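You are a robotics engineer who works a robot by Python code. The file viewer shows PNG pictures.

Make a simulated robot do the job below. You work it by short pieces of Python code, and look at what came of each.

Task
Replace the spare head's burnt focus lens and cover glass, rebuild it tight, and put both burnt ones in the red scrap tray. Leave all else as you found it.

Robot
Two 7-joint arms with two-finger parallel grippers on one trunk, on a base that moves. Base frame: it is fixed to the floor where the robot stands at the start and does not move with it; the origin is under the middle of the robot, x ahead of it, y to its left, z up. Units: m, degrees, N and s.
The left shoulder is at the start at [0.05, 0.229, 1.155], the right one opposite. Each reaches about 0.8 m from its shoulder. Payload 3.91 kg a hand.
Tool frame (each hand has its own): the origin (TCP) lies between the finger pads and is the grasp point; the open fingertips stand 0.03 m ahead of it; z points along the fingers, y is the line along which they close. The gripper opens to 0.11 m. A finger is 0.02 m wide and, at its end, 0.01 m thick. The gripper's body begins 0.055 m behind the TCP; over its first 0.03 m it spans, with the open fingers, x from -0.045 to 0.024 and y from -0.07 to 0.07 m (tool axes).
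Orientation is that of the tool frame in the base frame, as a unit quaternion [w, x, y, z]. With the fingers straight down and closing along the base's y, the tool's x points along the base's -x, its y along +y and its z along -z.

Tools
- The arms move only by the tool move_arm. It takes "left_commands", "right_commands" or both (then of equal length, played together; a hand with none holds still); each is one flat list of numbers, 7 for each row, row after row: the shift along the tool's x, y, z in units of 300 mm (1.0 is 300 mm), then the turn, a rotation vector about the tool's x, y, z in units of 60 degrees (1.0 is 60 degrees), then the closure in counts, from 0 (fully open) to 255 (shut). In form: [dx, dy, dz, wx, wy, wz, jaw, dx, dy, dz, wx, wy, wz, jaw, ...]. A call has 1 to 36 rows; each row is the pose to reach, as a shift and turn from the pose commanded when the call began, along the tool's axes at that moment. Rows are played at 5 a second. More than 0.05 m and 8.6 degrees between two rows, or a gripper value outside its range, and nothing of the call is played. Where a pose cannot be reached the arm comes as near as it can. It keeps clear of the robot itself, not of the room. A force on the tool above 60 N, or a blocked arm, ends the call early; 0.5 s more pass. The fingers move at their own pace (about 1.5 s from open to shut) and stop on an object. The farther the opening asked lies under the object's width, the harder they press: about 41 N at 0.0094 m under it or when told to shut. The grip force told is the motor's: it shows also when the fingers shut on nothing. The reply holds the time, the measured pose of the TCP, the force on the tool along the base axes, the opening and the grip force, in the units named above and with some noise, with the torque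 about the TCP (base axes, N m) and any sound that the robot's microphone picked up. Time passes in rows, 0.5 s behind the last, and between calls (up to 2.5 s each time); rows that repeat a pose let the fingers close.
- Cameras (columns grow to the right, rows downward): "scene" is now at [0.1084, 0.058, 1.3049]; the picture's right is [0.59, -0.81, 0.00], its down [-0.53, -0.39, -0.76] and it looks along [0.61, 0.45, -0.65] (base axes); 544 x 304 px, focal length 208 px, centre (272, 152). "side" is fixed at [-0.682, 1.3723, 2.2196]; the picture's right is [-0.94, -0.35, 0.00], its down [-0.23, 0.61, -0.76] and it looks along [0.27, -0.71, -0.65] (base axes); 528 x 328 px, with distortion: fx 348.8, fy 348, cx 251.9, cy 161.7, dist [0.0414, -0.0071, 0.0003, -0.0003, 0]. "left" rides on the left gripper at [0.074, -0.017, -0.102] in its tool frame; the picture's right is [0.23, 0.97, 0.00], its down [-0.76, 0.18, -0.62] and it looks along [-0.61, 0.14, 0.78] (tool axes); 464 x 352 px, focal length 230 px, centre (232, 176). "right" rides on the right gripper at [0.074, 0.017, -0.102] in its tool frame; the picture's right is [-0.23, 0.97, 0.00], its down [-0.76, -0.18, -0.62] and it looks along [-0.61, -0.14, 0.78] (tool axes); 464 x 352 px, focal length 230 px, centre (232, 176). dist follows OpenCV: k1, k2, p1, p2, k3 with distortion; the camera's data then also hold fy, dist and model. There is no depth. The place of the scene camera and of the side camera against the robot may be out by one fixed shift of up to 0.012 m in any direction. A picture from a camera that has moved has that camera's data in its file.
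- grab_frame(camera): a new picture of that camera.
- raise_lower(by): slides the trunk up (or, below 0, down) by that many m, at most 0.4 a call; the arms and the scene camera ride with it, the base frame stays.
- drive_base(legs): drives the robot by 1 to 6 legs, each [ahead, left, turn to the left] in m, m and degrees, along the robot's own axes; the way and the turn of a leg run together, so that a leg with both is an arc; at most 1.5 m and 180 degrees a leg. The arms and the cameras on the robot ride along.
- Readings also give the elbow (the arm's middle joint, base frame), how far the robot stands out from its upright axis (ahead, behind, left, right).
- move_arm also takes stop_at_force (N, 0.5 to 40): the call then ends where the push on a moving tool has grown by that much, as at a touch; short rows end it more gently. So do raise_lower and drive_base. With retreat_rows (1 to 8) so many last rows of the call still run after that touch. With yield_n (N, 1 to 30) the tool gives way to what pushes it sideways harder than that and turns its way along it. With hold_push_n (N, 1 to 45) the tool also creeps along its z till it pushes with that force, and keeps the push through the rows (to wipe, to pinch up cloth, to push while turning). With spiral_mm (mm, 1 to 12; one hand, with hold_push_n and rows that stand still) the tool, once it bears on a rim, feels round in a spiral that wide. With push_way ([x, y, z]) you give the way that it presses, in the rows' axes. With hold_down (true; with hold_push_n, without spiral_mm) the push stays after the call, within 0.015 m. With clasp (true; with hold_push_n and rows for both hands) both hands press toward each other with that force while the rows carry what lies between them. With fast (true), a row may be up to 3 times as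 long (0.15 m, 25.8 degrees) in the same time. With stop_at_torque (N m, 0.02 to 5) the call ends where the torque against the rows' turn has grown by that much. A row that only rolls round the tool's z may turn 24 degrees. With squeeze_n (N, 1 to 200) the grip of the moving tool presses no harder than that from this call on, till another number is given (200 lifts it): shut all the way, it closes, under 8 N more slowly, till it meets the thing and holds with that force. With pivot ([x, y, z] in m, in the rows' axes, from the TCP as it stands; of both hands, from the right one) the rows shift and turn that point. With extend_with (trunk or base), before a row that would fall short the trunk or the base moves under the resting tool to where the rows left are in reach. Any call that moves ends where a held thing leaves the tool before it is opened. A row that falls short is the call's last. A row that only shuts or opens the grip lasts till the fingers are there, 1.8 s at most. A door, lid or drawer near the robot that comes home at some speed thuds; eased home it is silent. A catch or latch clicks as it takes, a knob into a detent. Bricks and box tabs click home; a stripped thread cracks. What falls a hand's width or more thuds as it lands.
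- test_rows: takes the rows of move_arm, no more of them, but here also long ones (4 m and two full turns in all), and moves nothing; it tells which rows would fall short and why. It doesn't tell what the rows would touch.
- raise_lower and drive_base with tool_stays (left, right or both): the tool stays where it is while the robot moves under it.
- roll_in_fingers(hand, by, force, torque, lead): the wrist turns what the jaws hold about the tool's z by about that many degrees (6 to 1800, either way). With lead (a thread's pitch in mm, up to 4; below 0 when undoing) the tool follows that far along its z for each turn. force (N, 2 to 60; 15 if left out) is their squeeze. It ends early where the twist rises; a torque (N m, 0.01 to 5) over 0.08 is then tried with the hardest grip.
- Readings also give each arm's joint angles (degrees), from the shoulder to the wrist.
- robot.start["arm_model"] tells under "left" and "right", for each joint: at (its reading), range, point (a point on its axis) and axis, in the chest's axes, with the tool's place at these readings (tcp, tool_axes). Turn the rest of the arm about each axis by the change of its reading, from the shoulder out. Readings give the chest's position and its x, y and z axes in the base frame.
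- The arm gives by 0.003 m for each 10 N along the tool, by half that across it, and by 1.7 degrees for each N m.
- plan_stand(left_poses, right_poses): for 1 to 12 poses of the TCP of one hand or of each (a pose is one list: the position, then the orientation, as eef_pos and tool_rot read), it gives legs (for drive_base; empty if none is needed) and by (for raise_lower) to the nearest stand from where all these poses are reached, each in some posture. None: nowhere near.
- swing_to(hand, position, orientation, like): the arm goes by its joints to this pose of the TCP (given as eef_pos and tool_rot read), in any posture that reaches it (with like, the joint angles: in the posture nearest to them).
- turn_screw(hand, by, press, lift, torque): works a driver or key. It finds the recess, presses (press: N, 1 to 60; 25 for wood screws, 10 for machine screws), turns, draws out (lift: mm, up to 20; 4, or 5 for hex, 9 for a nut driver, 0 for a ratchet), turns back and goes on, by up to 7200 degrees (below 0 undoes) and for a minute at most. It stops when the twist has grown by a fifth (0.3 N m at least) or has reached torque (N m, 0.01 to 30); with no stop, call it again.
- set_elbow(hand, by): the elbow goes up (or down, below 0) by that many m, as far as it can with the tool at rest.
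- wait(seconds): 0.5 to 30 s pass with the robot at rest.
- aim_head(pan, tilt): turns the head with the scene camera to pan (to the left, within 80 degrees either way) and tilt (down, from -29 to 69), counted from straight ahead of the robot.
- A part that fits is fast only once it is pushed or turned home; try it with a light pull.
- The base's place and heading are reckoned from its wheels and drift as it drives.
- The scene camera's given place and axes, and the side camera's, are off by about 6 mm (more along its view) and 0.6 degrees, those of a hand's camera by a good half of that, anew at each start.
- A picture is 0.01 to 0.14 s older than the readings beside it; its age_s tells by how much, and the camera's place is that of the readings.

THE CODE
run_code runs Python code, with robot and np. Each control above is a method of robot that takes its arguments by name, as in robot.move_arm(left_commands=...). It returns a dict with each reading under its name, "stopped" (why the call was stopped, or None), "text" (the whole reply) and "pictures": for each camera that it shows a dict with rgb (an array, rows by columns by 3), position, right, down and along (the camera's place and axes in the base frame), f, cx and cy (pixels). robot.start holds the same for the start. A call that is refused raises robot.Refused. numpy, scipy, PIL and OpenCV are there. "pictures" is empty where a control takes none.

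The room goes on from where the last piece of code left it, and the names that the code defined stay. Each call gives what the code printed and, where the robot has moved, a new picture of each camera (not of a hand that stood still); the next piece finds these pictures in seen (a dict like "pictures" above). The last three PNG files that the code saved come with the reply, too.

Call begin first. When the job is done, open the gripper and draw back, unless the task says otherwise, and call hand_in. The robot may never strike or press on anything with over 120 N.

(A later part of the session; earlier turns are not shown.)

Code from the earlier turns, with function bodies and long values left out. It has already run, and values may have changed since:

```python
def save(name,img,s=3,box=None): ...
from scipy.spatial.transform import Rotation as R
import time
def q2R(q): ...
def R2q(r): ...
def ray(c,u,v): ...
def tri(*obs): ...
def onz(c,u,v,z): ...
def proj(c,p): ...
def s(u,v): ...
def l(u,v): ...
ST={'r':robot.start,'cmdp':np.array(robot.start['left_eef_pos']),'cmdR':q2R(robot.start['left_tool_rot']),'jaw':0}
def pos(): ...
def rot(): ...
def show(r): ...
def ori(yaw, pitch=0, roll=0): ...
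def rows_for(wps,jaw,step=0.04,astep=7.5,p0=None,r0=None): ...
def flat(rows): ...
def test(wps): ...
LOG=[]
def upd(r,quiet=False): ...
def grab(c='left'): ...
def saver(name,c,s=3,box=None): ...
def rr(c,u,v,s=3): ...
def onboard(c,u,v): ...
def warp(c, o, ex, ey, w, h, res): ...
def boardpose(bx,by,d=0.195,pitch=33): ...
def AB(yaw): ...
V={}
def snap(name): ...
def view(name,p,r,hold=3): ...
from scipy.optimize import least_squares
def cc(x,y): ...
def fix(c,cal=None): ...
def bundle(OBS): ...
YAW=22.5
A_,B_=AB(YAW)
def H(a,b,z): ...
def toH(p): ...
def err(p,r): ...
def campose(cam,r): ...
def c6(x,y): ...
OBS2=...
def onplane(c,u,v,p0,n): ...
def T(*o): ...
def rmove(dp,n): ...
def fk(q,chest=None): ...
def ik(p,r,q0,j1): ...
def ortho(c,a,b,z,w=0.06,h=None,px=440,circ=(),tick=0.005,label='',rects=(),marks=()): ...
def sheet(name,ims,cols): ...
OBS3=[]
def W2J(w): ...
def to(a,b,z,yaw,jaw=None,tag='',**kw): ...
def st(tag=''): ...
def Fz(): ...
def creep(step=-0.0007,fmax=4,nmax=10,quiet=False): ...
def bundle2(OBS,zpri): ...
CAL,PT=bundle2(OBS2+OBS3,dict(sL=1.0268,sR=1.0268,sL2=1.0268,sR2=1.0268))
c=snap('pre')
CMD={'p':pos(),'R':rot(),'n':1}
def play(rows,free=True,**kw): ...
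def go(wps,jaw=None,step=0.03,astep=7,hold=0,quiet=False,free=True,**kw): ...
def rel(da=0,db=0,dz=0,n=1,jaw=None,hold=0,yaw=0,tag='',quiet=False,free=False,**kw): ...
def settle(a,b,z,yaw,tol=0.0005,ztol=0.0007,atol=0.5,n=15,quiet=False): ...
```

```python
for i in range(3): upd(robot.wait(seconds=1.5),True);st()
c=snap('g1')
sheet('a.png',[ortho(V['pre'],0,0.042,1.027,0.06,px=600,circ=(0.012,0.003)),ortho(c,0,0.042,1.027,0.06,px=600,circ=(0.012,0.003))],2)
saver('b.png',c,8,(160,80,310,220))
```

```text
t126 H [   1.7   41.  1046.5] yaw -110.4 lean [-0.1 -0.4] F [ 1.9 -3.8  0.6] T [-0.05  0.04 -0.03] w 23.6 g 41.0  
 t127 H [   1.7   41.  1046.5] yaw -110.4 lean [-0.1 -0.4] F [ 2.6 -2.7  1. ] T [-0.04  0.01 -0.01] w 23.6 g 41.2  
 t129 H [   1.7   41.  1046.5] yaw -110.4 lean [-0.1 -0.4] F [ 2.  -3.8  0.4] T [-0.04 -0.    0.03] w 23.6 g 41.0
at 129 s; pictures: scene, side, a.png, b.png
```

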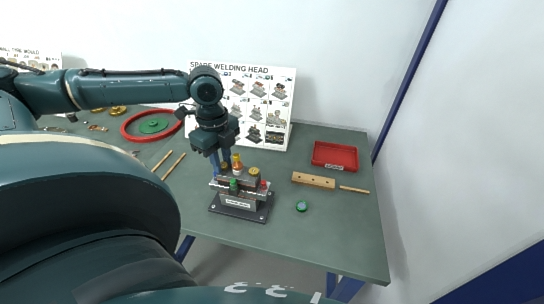

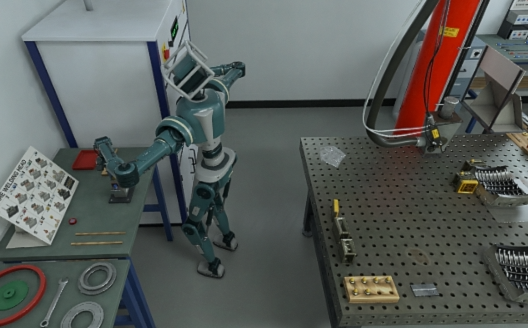

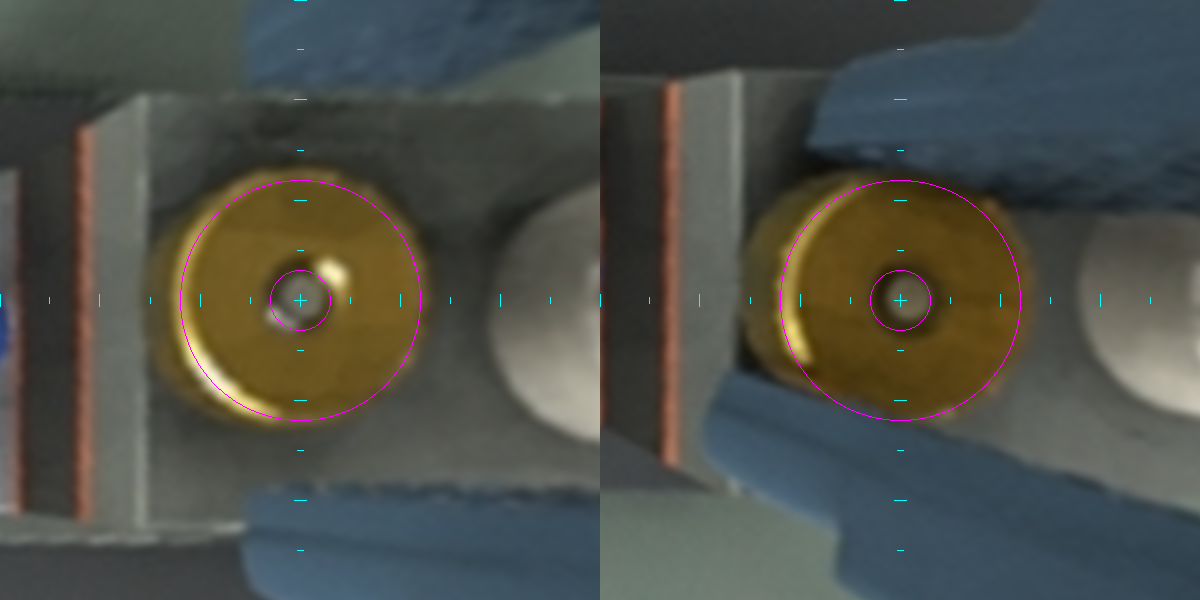

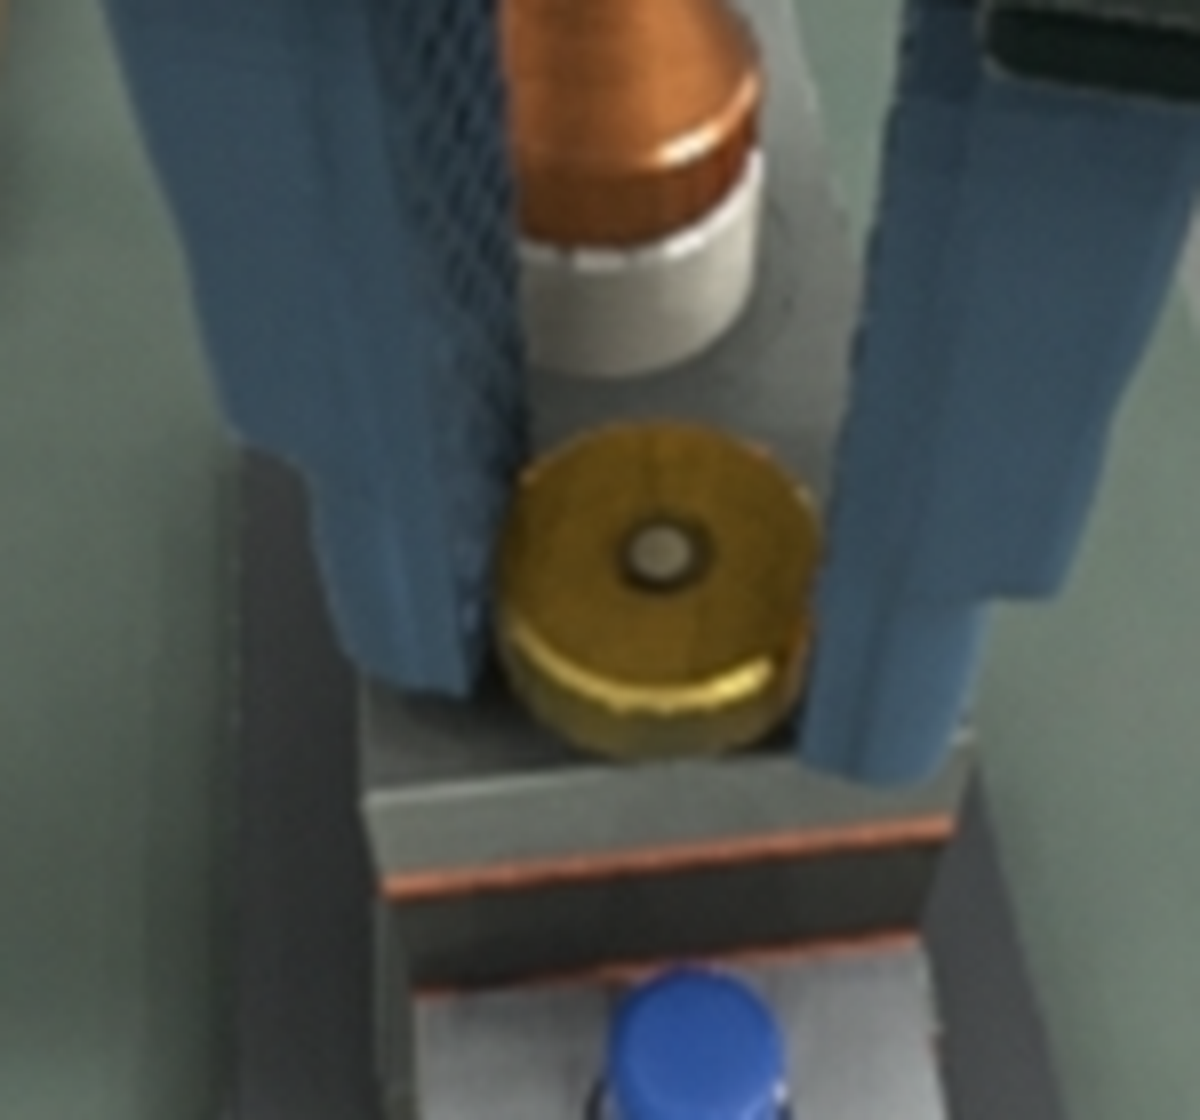

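```python
for i in range(8): rel(yaw=8,n=2)
c=snap('g2');saver('b.png',c,8,(160,80,310,220))
```

```text
t130 H [   1.6   40.9 1046.5] yaw -102.5 lean [ 0.1 -0.2] F [ 4.3 -2.7  0.4] T [ 0.01  0.02 -0.05] w 23.6 g 40.7  
 t130 H [   1.6   40.9 1046.5] yaw -94.5 lean [ 0.1 -0.2] F [ 2.  -3.5  0.3] T [-0.04 -0.04  0.  ] w 23.6 g 41.3  
 t131 H [   1.6   40.9 1046.5] yaw -86.8 lean [ 0.1 -0.2] F [ 3.1 -5.5  0. ] T [-0.01 -0.03 -0.09] w 23.6 g 41.1  
 t132 H [   1.5   40.9 1046.5] yaw -78.3 lean [ 0.2 -0.3] F [ 4.4 -3.9  0.7] T [-0.06 -0.07 -0.05] w 23.6 g 40.8  
 t133 H [   1.5   40.9 1046.6] yaw -70.6 lean [ 0.2 -0.2] F [ 4.  -1.9  0.1] T [ 0.    0.01 -0.07] w 23.6 g 40.9  
 t133 H [   1.5   40.8 1046.6] yaw -62.6 lean [ 0.2 -0.1] F [ 4.  -5.5  0.7] T [-0.18 -0.1  -0.07] w 23.6 g 41.8  
 t134 H [   1.4   41.  1046.6] yaw -54.4 lean [ 0.4 -0.2] F [ 2.6 -6.   0.8] T [-0.01 -0.07 -0.06] w 23.6 g 40.7  
 t135 H [   1.4   40.9 1046.6] yaw -46.5 lean [ 0.3 -0.1] F [ 1.5 -3.1 -0.1] T [-0.1  -0.07 -0.06] w 23.6 g 41.1
at 135 s; pictures: scene, left, side, b.png
```

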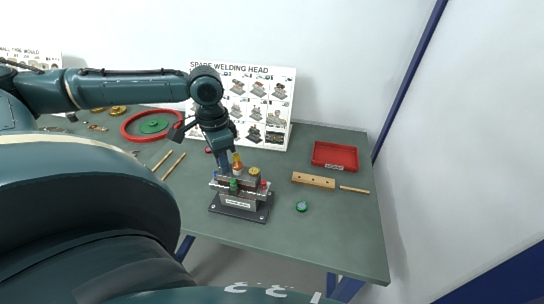

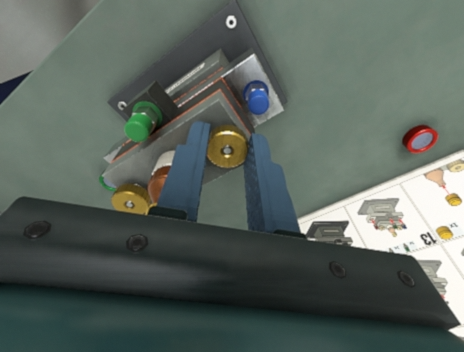

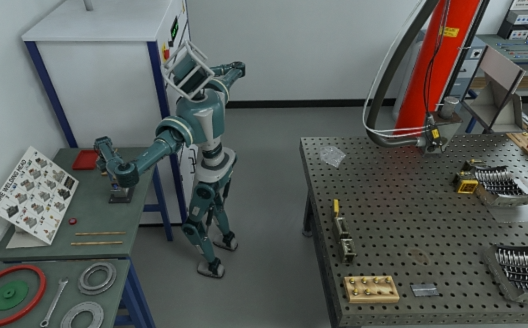

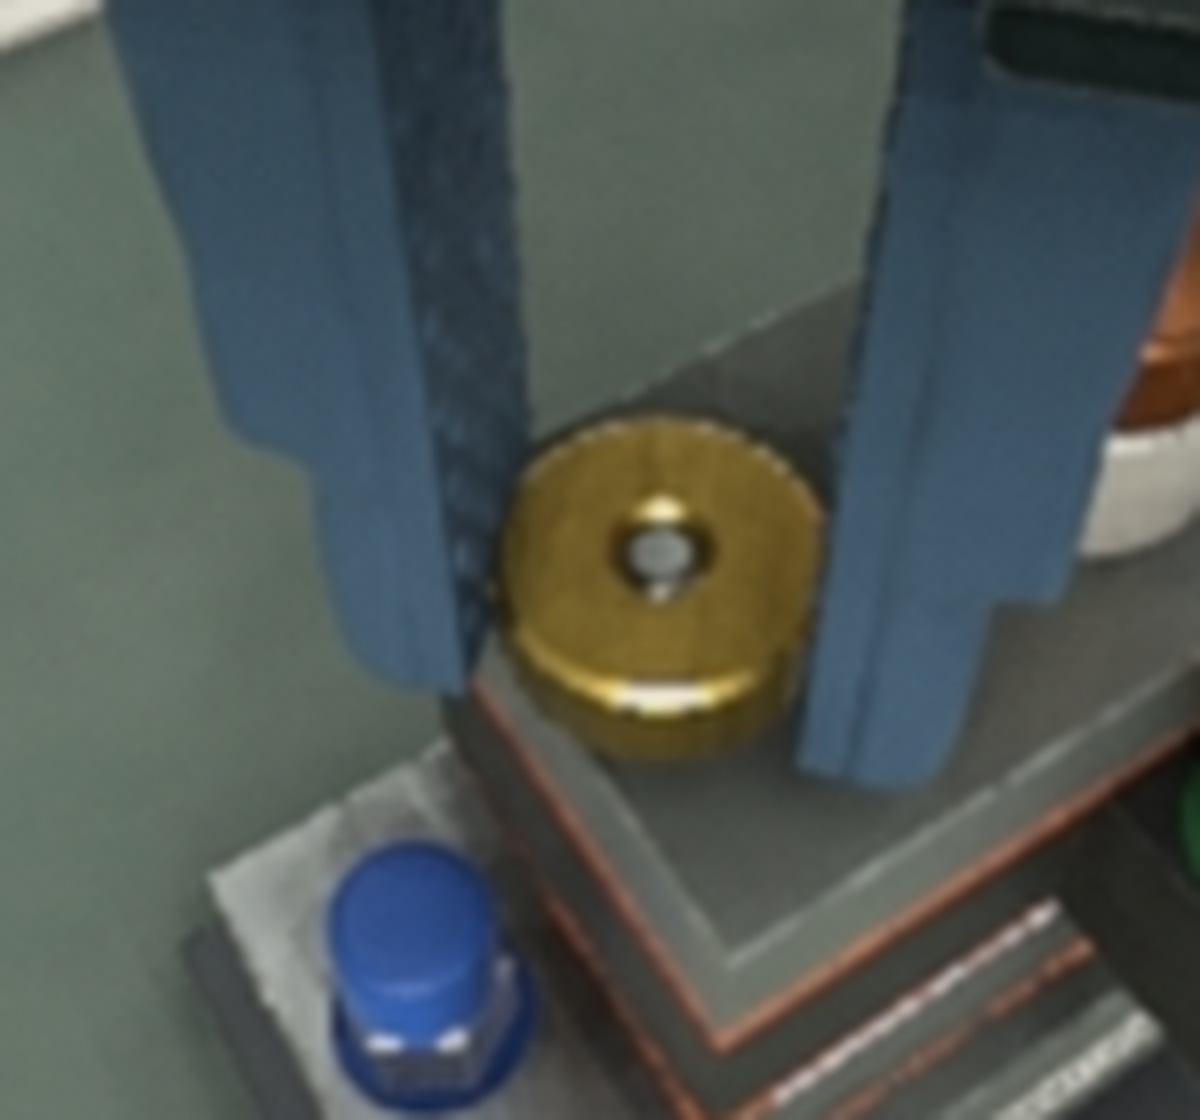

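```python
ims=[]
for k in ['pre','g1','g2']:
    ims.append(ortho(V[k],0,0.042,1.0115,0.07,px=480,rects=[(-0.024,0.024,-0.052,0.052)],label=k))
for k in ['pre','g1','g2']:
    ims.append(ortho(V[k],0,0.042,1.027,0.04,px=480,circ=(0.0125,0.003),label=k))
sheet('a.png',ims,3)
for k in ['pre','g1','g2']:
    c=V[k];print(c['tR'].inv().apply(c['position']-c['tp']).round(4),c['tR'].inv().apply(c['along']).round(4),c['tR'].inv().apply(c['right']).round(4))
```

```text
[ 0.074  -0.0172 -0.1028] [-0.6075  0.1406  0.7818] [0.2262 0.9742 0.0005]
[ 0.0738 -0.0193 -0.1023] [-0.6049  0.144   0.7832] [ 0.2275  0.9738 -0.0032]
[ 0.0757 -0.0183 -0.1018] [-0.6066  0.1409  0.7825] [0.2267 0.974  0.0005]
at 135 s; pictures: a.png
```

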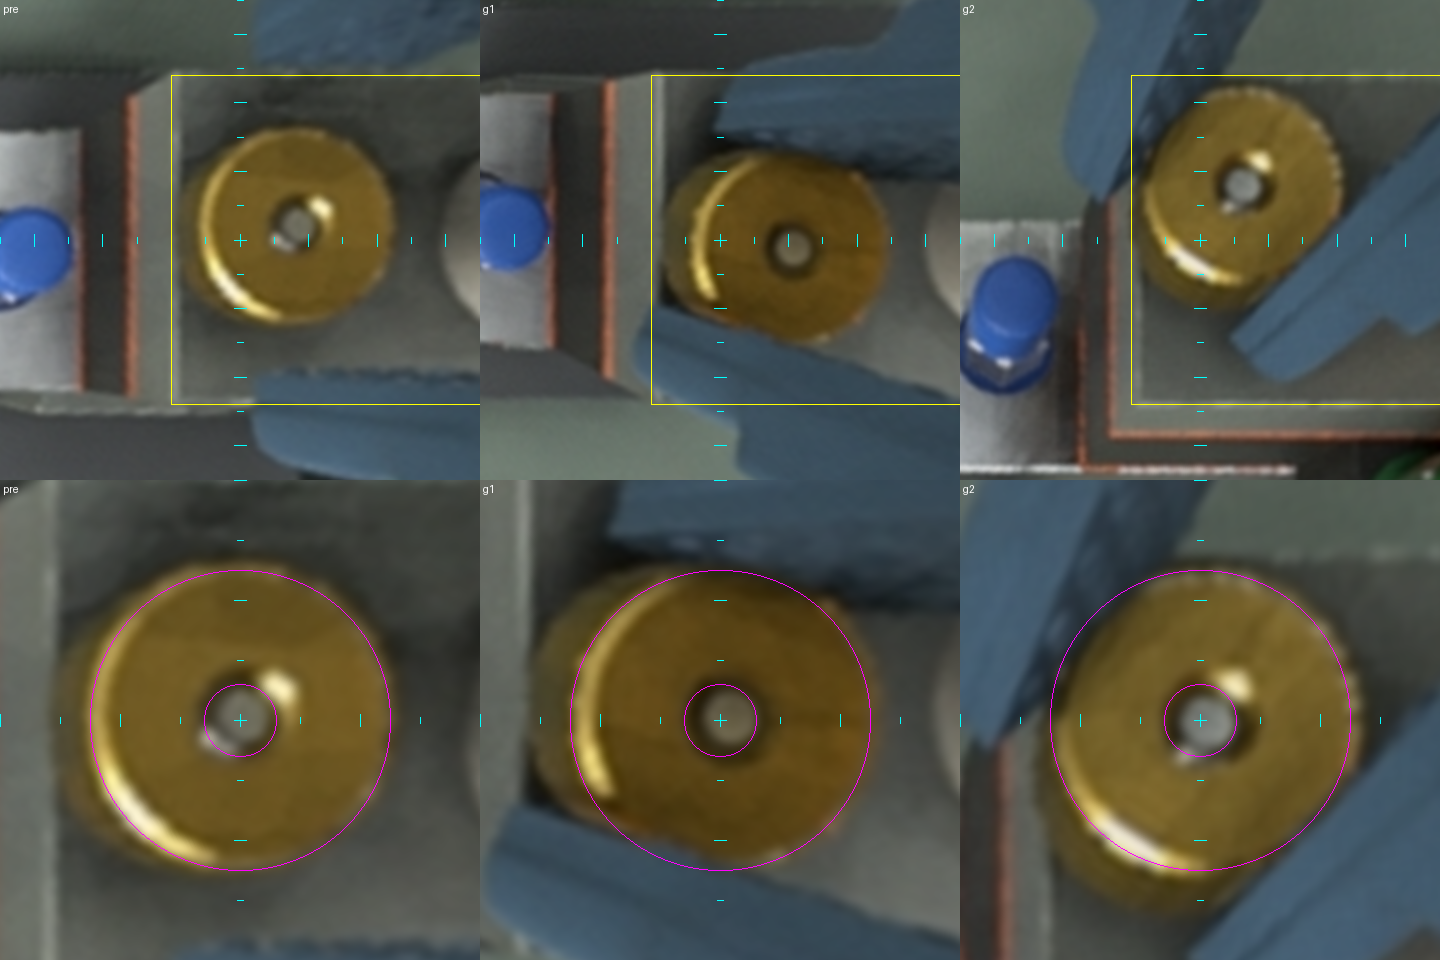

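```python
Ms=[];ts=[]
for k,c in V.items():
    if 'tp' not in c: continue
    M=np.array([c['right'],c['down'],c['along']]).T
    Ms.append(c['tR'].inv()*R.from_matrix(M))
MC=R.concatenate(Ms).mean()
for k,c in V.items():
    if 'tp' not in c: continue
    M=R.from_matrix(np.array([c['right'],c['down'],c['along']]).T)
    tR=M*MC.inv()
    print(k,(tR.inv().apply(c['position']-c['tp'])*1000).round(1),np.degrees((tR*c['tR'].inv()).as_rotvec()).round(2))
r=robot.grab_frame(camera='left');print(r.keys());print(r['text'])
```

```text
h21 [  74.9  -16.5 -101.5] [-0.11 -0.02 -0.01]
h66 [  74.5  -17.2 -100.3] [0.01 0.14 0.04]
h111 [  71.8  -17.3 -101.7] [0.02 0.11 0.12]
h-24 [  73.9  -16.7 -100.6] [ 0.02  0.06 -0.08]
h-69 [  73.4  -18.7 -101.6] [-0.01  0.04 -0.03]
h-114 [  74.2  -17.5 -101.7] [0.06 0.04 0.03]
sideL [  73.7  -17.8 -101.1] [ 0.    0.07 -0.1 ]
sideFL [  74.4  -16.8 -103.6] [ 0.01 -0.04 -0.07]
rail1 [  75.9  -16.9 -101.1] [-0.02  0.03 -0.03]
rail2 [  74.6  -18.1 -101.7] [-0.03 -0.04  0.1 ]
k90 [  74.7  -17.1 -101.7] [0.03 0.   0.07]
k0 [  74.4  -17.7 -102.6] [-0.04  0.07  0.12]
k-90 [ 73.3 -17.9 -99.4] [-0.   -0.07 -0.04]
k-180 [  74.1  -17.  -101.1] [-0.11  0.17 -0.07]
touch1 [  73.1  -18.7 -103.1] [-0.1  -0.02 -0.05]
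pre [  74.   -17.3 -102.9] [-0.04  0.03 -0.06]
g1 [  74.1  -19.1 -102.1] [ 0.15 -0.13  0.02]
g2 [  75.7  -18.4 -101.7] [-0.03  0.06 -0.03]
dict_keys(['stopped', 'text', 'taken', 'pictures'])
taken
at 135 s; pictures: none, as the robot has not moved
```

```python
tt=[]
for k,c in V.items():
    if 'tp' in c and k!='g2':
        tR=R.from_matrix(np.array([c['right'],c['down'],c['along']]).T)*MC.inv();tt.append(tR.inv().apply(c['position']-c['tp']))
print(np.mean(tt,0),np.std(tt,0))
CAMT=np.array([0.0741,-0.0173,-0.1017])
def campos(c):
    tR=R.from_matrix(np.array([c['right'],c['down'],c['along']]).T)*MC.inv()
    return c['position']-tR.apply(CAMT),tR
def cp(): 
    p,r=campos(grab());return (toH(p)*1000).round(1)
print(cp())
rel(jaw=W2J(0.034),hold=2);print(cp())
rel(yaw=-44,n=3);print(cp(),(toH(CMD['p'])*1000).round(1))
for d in [0.0003,0.0003,0.0003,-0.0003,-0.0003,-0.0003]:
    r=rel(da=d,quiet=True);print(cp(),(toH(pos())*1000).round(1),list(r['pictures'].keys()))
```

```text
[ 0.07406335 -0.01755045 -0.10163691] [0.00085681 0.00071949 0.00101257]
[  -0.5   41.3 1046.6]
 t136 H [   0.3   43.  1047.9] yaw -45.9 lean [ 0.2 -0.1] F [-0.9  1.3  0.1] T [-0.01 -0.01 -0.01] w 33.6 g 0.0  
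[   0.4   43.4 1047.5]
 t137 H [  -0.2   42.7 1047.7] yaw -90.3 lean [0.4 0.3] F [ 0.   0.  -0.4] T [0.03 0.01 0.  ] w 33.6 g 0.0  
[  -0.1   41.9 1047.8] [  -0.1   42.2 1046.4]
[  -0.4   42.5 1047.2] [   0.8   42.  1045. ] []
[   0.3   42.1 1046.6] [   0.8   42.2 1046.7] []
[   0.5   43.1 1046. ] [   0.8   42.8 1045.9] []
[   0.5   43.1 1046. ] [   0.8   42.8 1045.9] []
[   0.5   43.1 1046.1] [   0.8   42.8 1045.9] []
[   0.5   43.1 1046.1] [   0.9   42.7 1046. ] []
at 139 s; pictures: scene, left, side
```

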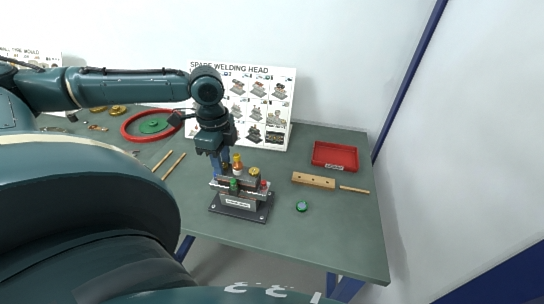

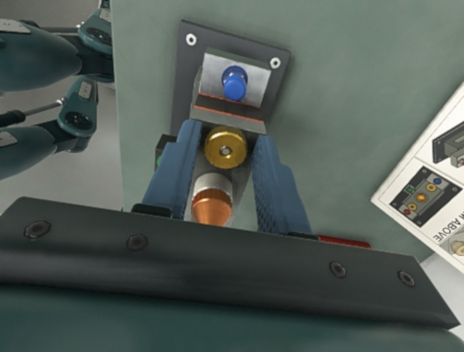

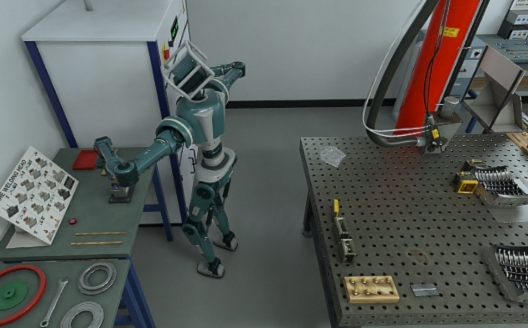

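```python
def upd(r,quiet=True):
    ST['r']=r; LOG.append({k:v for k,v in r.items() if k!='pictures'})
    c=grab(); ST['c']=c; ST['p'],ST['R']=campos(c)
    if not quiet: st()
    return r
def pos(): return ST['p']
def rot(): return ST['R']
def cur_yaw():
    Rm=rot().as_matrix();return (np.degrees(np.arctan2(-Rm[1,0],-Rm[0,0]))-YAW+180)%360-180
def roll_to(a,b,z,yaw,jaw=None,n=None,pre=0,hold=0,free=True,**kw):
    # roll about the tool's z in long rows, with the shift spread over them
    if jaw is not None: ST['jaw']=jaw
    rows=rows_for([(H(a,b,z),ori(YAW+yaw))],ST['jaw'],0.02,7.9,CMD['p'],CMD['R'])
    rows=[[0]*6+[ST['jaw']]]*pre+rows+[rows[-1]]*hold
    return play(rows,free,**kw)
def undo_stroke(b,z,y0=-135,y1=-45,sq=20,rise=0.0003,a=0.0):
    roll_to(a,b,z,y0)
    rel(jaw=255,squeeze_n=sq,quiet=True)
    roll_to(a,b,z+rise,y1,free=False,hold=1);T_=ST['r']['left_ft_torque'][2];f0=Fz();z0=pos()[2]
    rel(dz=0.002,hold=3,quiet=True);f1=Fz();z1=pos()[2]
    print('T %.2f f0 %.1f f1 %.1f z0 %.1f dz %.1f w %.1f g %.1f'%(T_,f0,f1,z0*1000,(z1-z0)*1000,ST['r']['left_gripper_width']*1000,ST['r']['left_finger_force']),toH(pos())[:2].round(4),ST['r']['stopped'] or '')
    if f1>-2.0: st('LOOSE?');return True
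    rel(dz=-0.002,quiet=True)
    rel(jaw=W2J(0.034),quiet=True)
    return False
upd(robot.wait(seconds=0.5))
t0=time.time();zL=1.047;nL=75
ims=[ortho(ST['c'],0,0.042,1.027,0.04,px=400,circ=(0.0125,0.003))]
for i in range(4):
    loose=undo_stroke(0.0418,zL);zL+=0.0003;nL+=90
    if loose:break
if not loose:
    roll_to(0,0.0418,1.047,-90)
    ims.append(ortho(ST['c'],0,0.042,1.027,0.04,px=400,circ=(0.0125,0.003)));sheet('a.png',ims,2)
print(time.time()-t0)
```

```text
T -0.04 f0 0.2 f1 -5.7 z0 1047.5 dz 0.0 w 23.9 g 17.8 [-0.0003  0.0422] 
T -0.04 f0 -0.1 f1 -4.0 z0 1048.6 dz -0.9 w 24.0 g 17.3 [0.0005 0.0417] 
T -0.02 f0 3.1 f1 -5.6 z0 1047.8 dz -1.0 w 24.2 g 19.1 [-0.0003  0.0425] 
T 0.01 f0 0.4 f1 -5.4 z0 1047.9 dz -0.6 w 24.1 g 20.0 [0.0003 0.0425] 
185.8651955127716
at 175 s; pictures: scene, side, a.png
```

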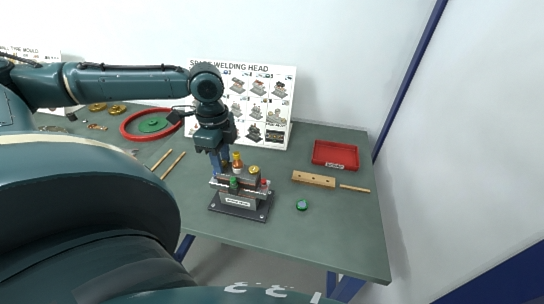

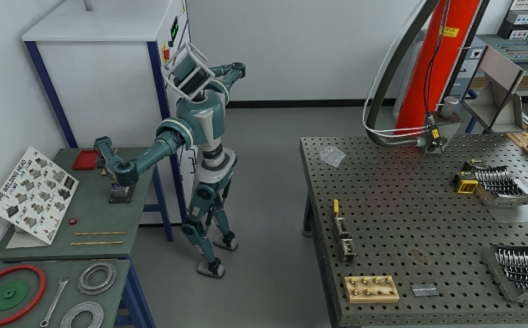

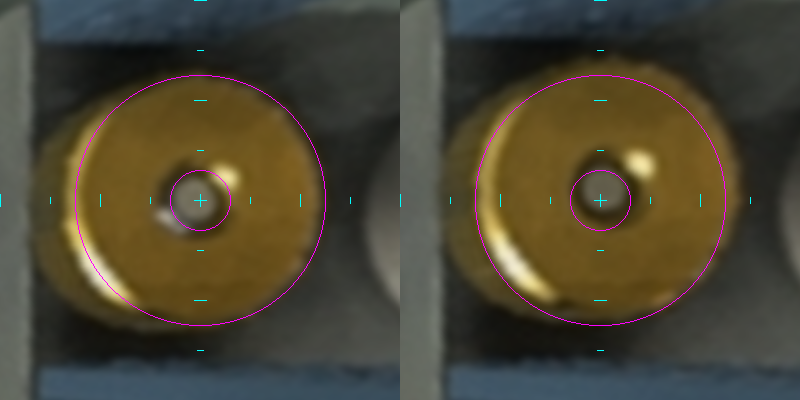

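```python
t0=time.time();c=grab();t1=time.time();r=robot.wait(seconds=1);t2=time.time();r=robot.move_arm(left_commands=[0]*6+[ST['jaw']]);t3=time.time()
print(t1-t0, t2-t1, t3-t2)
c=grab();t4=time.time();c=grab();print(t4-t3,time.time()-t4)
```

```text
1.10042142868042 1.3284802436828613 0.6095194816589355
1.1795010566711426 0.850670576095581
at 176 s; pictures: scene, side
```

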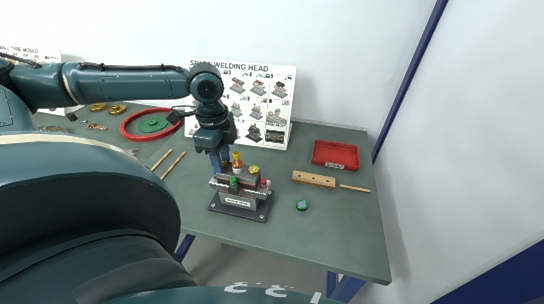

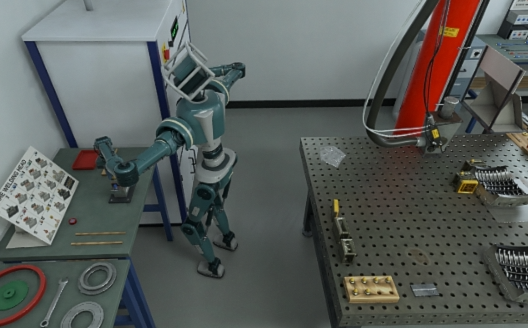

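```python
def upd(r,quiet=True,pic=True):
    ST['r']=r; LOG.append({k:v for k,v in r.items() if k!='pictures'})
    p,Rr=np.array(r['left_eef_pos']),q2R(r['left_tool_rot'])
    if pic:
        c=grab(); ST['c']=c; pc,Rc=campos(c); p=0.3*p+0.7*pc; Rr=Rc
    ST['p'],ST['R']=p,Rr
    if not quiet: st()
    return r
def play(rows,free=True,pic=True,**kw):
    r=upd(robot.move_arm(left_commands=flat(rows),**kw),True,pic)
    last=rows[-1];ST['jaw']=last[6]
    if r['stopped'] or 'out of reach' in r['text'] or any(k in kw for k in ('hold_push_n','yield_n')):
        F=np.array(r['left_ft_force'])
        CMD['p']=pos()-F*np.array([0.00015,0.00015,0.0003])*(np.linalg.norm(F)>2);CMD['R']=rot();CMD['n']=1
    else:
        CMD['p']=CMD['p']+CMD['R'].apply(np.array(last[:3])*0.3);CMD['R']=CMD['R']*R.from_rotvec(np.radians(np.array(last[3:6])*60))
        if free and np.linalg.norm(r['left_ft_force'])<5:
            CMD['n']+=1;g=max(0.15,1/CMD['n'])
            CMD['p']=CMD['p']+g*(pos()-CMD['p']);CMD['R']=R.from_rotvec(g*(rot()*CMD['R'].inv()).as_rotvec())*CMD['R']
    return r
def row(dz=0,yaw=0,jaw=0): return [0,0,-dz/0.3,0,0,-yaw/60,jaw]
JO=W2J(0.034)
def ustroke(down,back=90,fwd=90,pull=0.002,sq=20):
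    # from the end of a stroke (gripping, pulled): ease down, open, roll back, shut, roll on, pull
    j=ST['jaw'];rows=[row(-down,0,j),row(-down,0,JO)]
    n=int(np.ceil(back/23));rows+=[row(-down,-back*(i+1)/n,JO) for i in range(n)]
    rows+=[row(-down,-back,JO),row(-down,-back,255)]
    n=int(np.ceil(fwd/23));rows+=[row(-down,-back+fwd*(i+1)/n,255) for i in range(n)]
    rows+=[row(-down,fwd-back,255)]+[row(-down+pull,fwd-back,255)]*5
    play(rows,free=False,pic=False,squeeze_n=sq);st()
    return Fz()
roll_to(0,0.0418,1.0485,-90)
f=ustroke(0,45,90);nL+=90
for i in range(7):
    if f>-2 or ST['r']['stopped']: break
    f=ustroke(0.002-0.00037);nL+=90
print(nL)
c=snap('x');sheet('a.png',[ortho(c,0,0.042,1.027,0.05,px=500,circ=(0.0125,0.003))],1)
```

```text
t181 H [   0.1   41.4 1049.6] yaw -45.0 lean [ 0.3 -0.3] F [ 3.8 -4.7 -2.9] T [-0.16 -0.06  0.04] w 23.8 g 19.5  
 t186 H [   1.2   41.1 1049.1] yaw -44.8 lean [0.2 0.1] F [ 2.6 -1.  -4.8] T [ 0.01 -0.09 -0.01] w 23.8 g 17.4  
 t190 H [   0.9   41.3 1049.5] yaw -44.9 lean [0.3 0.1] F [ 3.3 -2.5 -3.8] T [-0.05 -0.09 -0.03] w 23.8 g 17.3  
 t195 H [   1.1   41.5 1051. ] yaw -45.0 lean [0.3 0.1] F [ 1.8 -0.6 -1.6] T [-0.01 -0.06 -0.02] w 23.7 g 16.9  
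795
at 195 s; pictures: scene, left, side, a.png
```

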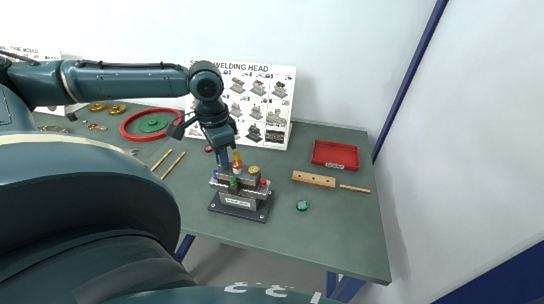

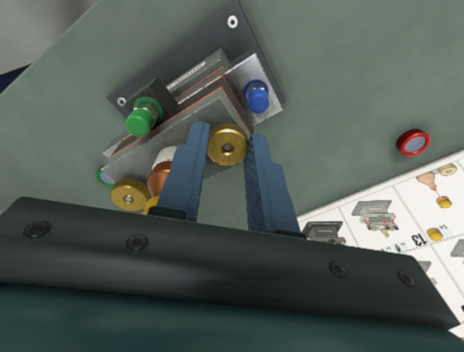

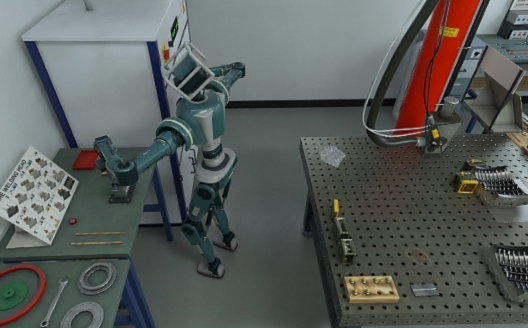

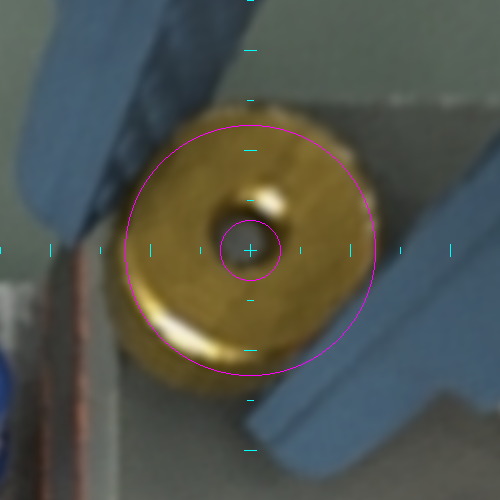

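```python
rel(dz=0.001,hold=3);rel(dz=0.001,hold=3)
```

```text
t196 H [   1.    42.1 1050.1] yaw -44.9 lean [0.2 0.1] F [ 3.4 -0.9 -4.4] T [-0.05 -0.01  0.01] w 23.7 g 17.5  
 t197 H [   1.    42.1 1050.1] yaw -44.9 lean [0.2 0.1] F [ 3.8 -1.2 -6.4] T [-0.03 -0.08  0.01] w 23.7 g 16.9
at 197 s; pictures: scene, side
```

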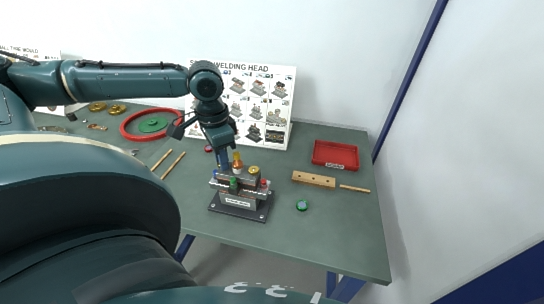

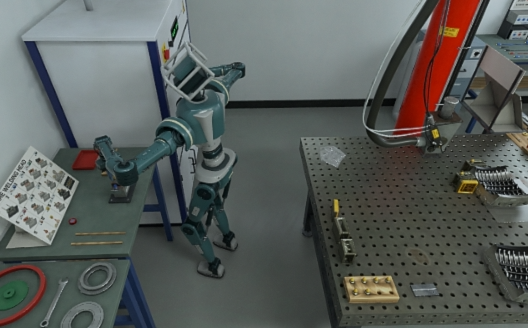

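```python
def undo_loop(nmax,extra,rise=0.00028):
    n=0;pulled=extra
    for i in range(nmax):
        f=ustroke(pulled-rise,pull=0.003);pulled=0.003;n+=90
        if ST['r']['stopped']: return n,pulled,False
        if f>-2.5:
            rel(dz=0.002,hold=3,tag='  more');pulled+=0.002
            if Fz()>-2.5: return n,pulled,True
    return n,pulled,False
n,pulled,loose=undo_loop(8,0.004);nL+=n;print(nL,loose)
c=snap('x');sheet('a.png',[ortho(c,0,0.042,1.027,0.05,px=500,circ=(0.0125,0.003))],1);saver('b.png',c,6,(160,80,310,220))
```

```text
t202 H [   0.9   42.  1051.5] yaw -44.8 lean [ 0.3 -0.4] F [ 3.4 -2.7 -4.9] T [-0.06 -0.06  0.02] w 23.4 g 16.9  
 t207 H [   0.7   42.4 1052.1] yaw -45.0 lean [ 0.3 -0. ] F [ 3.6  0.3 -4.1] T [ 0.01 -0.06  0.02] w 23.4 g 18.1  
 t212 H [   1.4   41.7 1049.9] yaw -44.5 lean [ 0.3 -0.3] F [ 3.8 -3.5 -7.3] T [-0.04 -0.14  0.02] w 23.4 g 18.4  
 t217 H [   1.4   42.2 1051.5] yaw -44.6 lean [-0.1  0.2] F [ 2.9  2.1 -6.3] T [ 0.01 -0.07 -0.04] w 23.4 g 17.5  
 t222 H [   1.1   40.1 1051.8] yaw -44.6 lean [ 0.3 -0.2] F [ 3.3 -5.3 -8.6] T [-0.07 -0.17 -0.01] w 23.4 g 17.9  
 t227 H [   1.9   41.2 1051.4] yaw -44.9 lean [0.1 0.1] F [ 2.2 -1.  -4. ] T [ 0.    0.   -0.02] w 23.4 g 20.1  
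 t231 H [   2.    41.1 1051.5] yaw -44.8 lean [0.2 0. ] F [ 3.9 -1.7 -5.4] T [-0.08 -0.09 -0.02] w 23.4 g 17.6  
 t236 H [   0.8   41.3 1055.6] yaw -45.1 lean [ 0.2 -0.3] F [ 2.6 -0.6 -1.1] T [-0.03 -0.09 -0.01] w 23.4 g 19.5  
  more t237 H [   0.5   41.9 1056.9] yaw -45.0 lean [ 0.3 -0.1] F [ 2.1  0.8 -1.1] T [ 0.03 -0.07  0.04] w 23.4 g 18.8  
1515 True
at 237 s; pictures: scene, left, side, a.png, b.png
```

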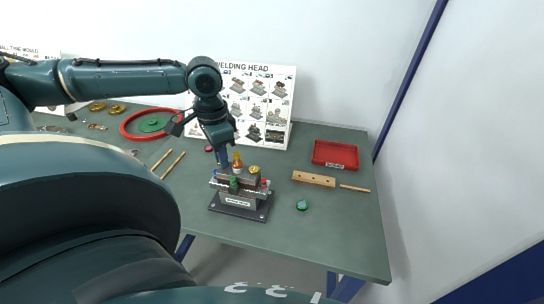

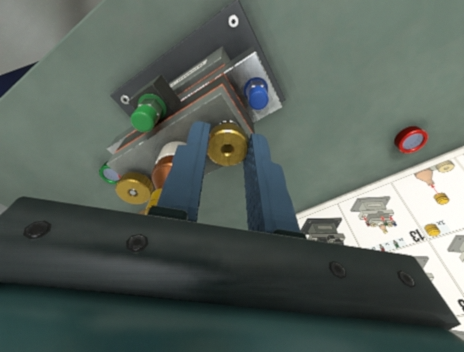

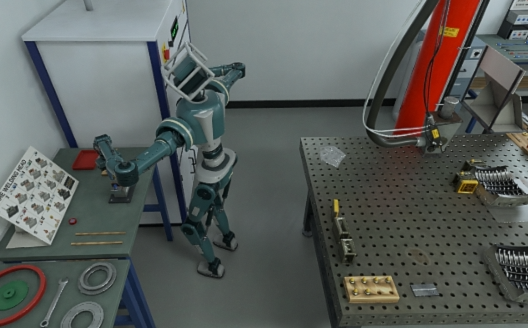

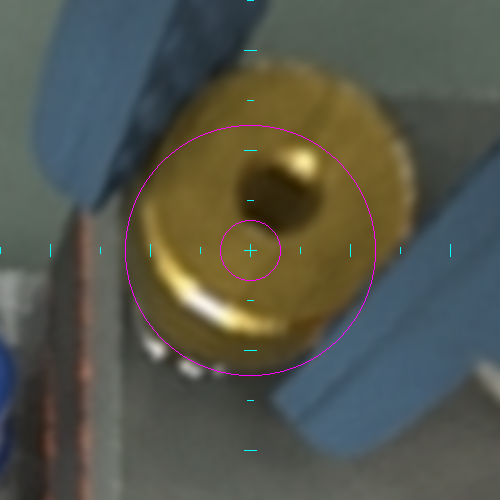

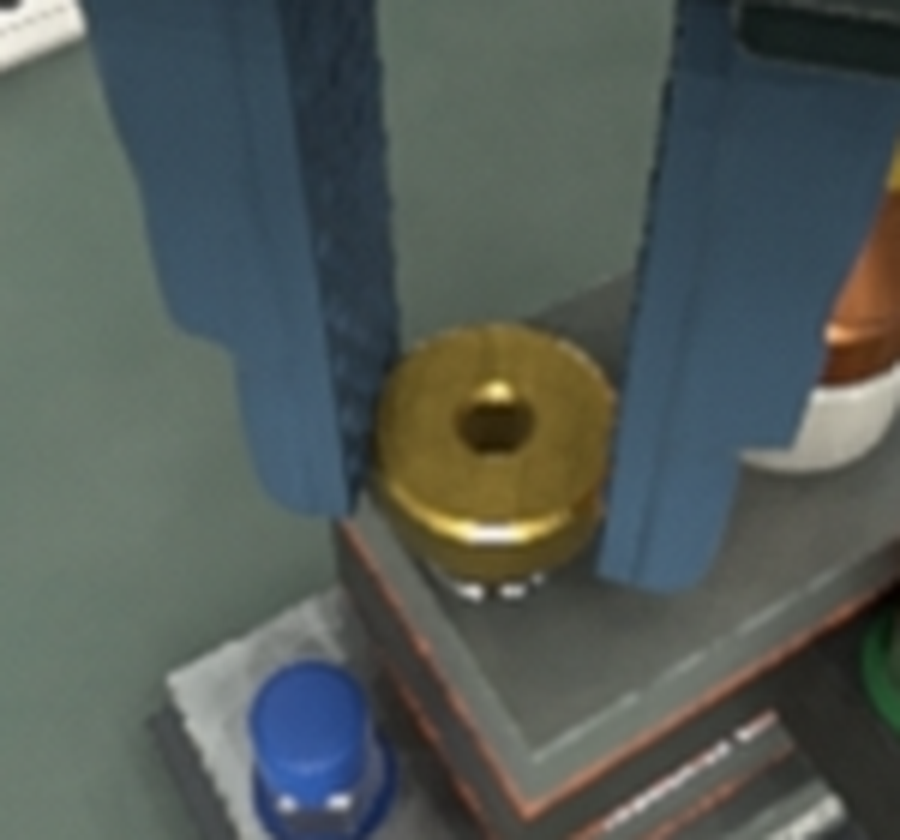

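```python
rel(dz=0.006,n=4,hold=2);rel(dz=0.012,n=4,hold=2,free=True)
to(0,0.042,1.10,-70)
to(-0.01,0.075,1.10,-90,hold=1)
c=snap('x');saver('a.png',c,6,(140,60,330,220))
NUTL=(-0.05,0.135)
to(*NUTL,1.10,-90)
to(*NUTL,0.925,-90,hold=1)
```

```text
t238 H [  -1.2   42.4 1062.6] yaw -45.0 lean [ 0.  -0.1] F [ 0.3 -0.4 -0.4] T [-0.01 -0.02  0.  ] w 23.4 g 18.8  
 t240 H [  -0.7   41.7 1075.5] yaw -45.1 lean [ 0.2 -0.2] F [-0.3  0.3 -0.2] T [-0.    0.02 -0.01] w 23.4 g 18.5  
 t241 H [  -1.3   41.9 1100.1] yaw -69.9 lean [-0.  -0.1] F [-1. -0.  0.] T [-0.02 -0.    0.01] w 23.4 g 18.7  
 t242 H [ -10.    73.2 1099. ] yaw -90.0 lean [-0.   0.3] F [-0.  -1.1 -1.1] T [0.04 0.   0.  ] w 23.4 g 18.6  
 t243 H [ -49.5  134.8 1099.9] yaw -89.9 lean [ 0.1 -0. ] F [ 0.6 -0.  -0.3] T [-0.   -0.01  0.04] w 23.4 g 19.0  
 t245 H [-49.  134.6 922.5] yaw -90.0 lean [ 0.2 -0.2] F [ 0.2 -0.1 -0.3] T [ 0.01 -0.03  0.  ] w 23.4 g 18.7
at 245 s; pictures: scene, left, side, a.png
```

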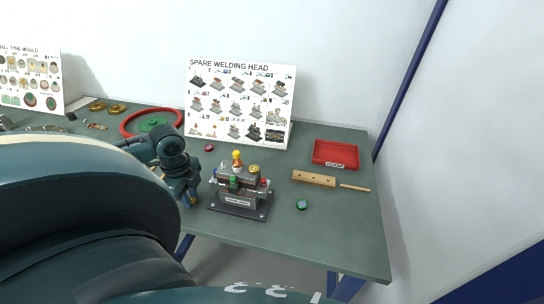

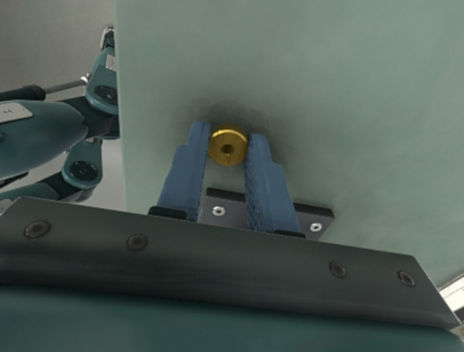

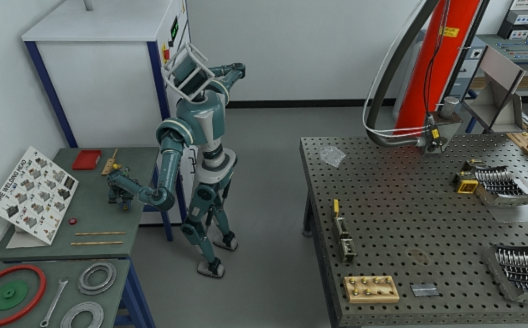

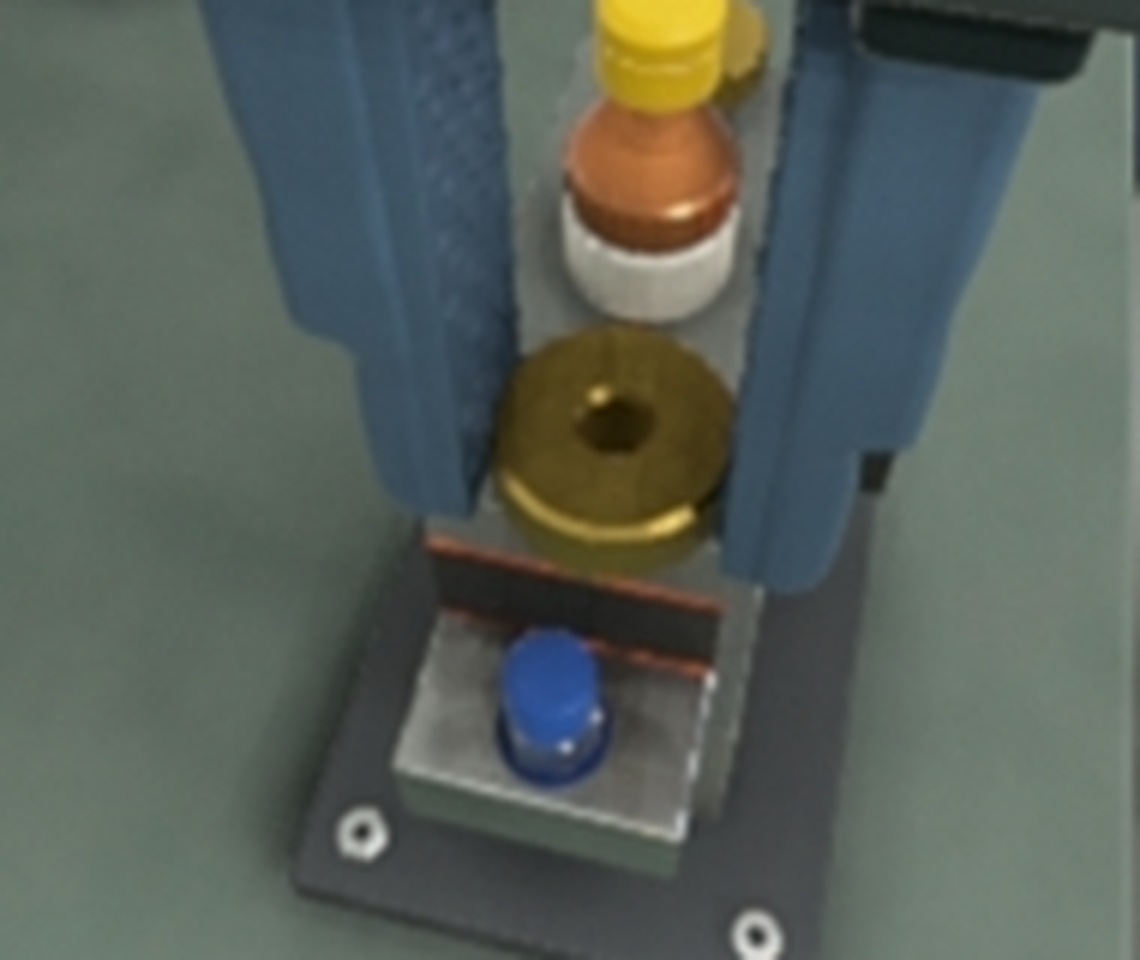

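```python
REF={'nutL_held':ST['c']}
def touch(maxd,f=3,per=0.001,tag='touch'):
    n=int(np.ceil(maxd/per));r=rel(dz=-maxd,n=n,stop_at_force=f,tag=tag);return bool(r['stopped'])
print(touch(0.016));zNL=pos()[2]
rel(jaw=W2J(0.036),hold=1)
rel(dz=0.02,n=2,free=True)
to(NUTL[0],NUTL[1]+0.005,1.11,-90)
to(0,0.06,1.085,-90,hold=1);c=snap('wL');saver('a.png',c,6,(140,60,330,220))
sheet('b.png',[ortho(c,0,0.042,1.013,0.05,px=700,circ=(0.008,0.003))],1)
```

```text
touch t248 H [-51.4 135.8 914.5] yaw -90.0 lean [ 0.1 -0.2] F [-0.2  0.4  0.2] T [-0.02  0.01  0.  ] w 23.4 g 19.4 stopped in row 13 (left hand): FORCE 
True
 t249 H [-51.4 135.8 914.5] yaw -90.0 lean [ 0.1 -0.2] F [-0.6  0.8  0. ] T [-0.01 -0.01 -0.01] w 35.8 g 0.0  
 t250 H [-50.7 137.7 934.2] yaw -90.1 lean [ 0.1 -0.1] F [ 0.3 -0.5  0. ] T [0.01 0.02 0.02] w 35.8 g 0.0  
 t251 H [ -46.4  137.5 1110. ] yaw -90.0 lean [ 0.  -0.1] F [ 0.4 -0.5 -0.4] T [-0.01 -0.04  0.01] w 35.8 g 0.1  
 t253 H [   0.8   61.  1083.7] yaw -89.9 lean [-0.1  0.1] F [-0.1 -0.1 -0.3] T [-0.   -0.01  0.02] w 35.8 g 0.1
at 253 s; pictures: scene, left, side, a.png, b.png
```

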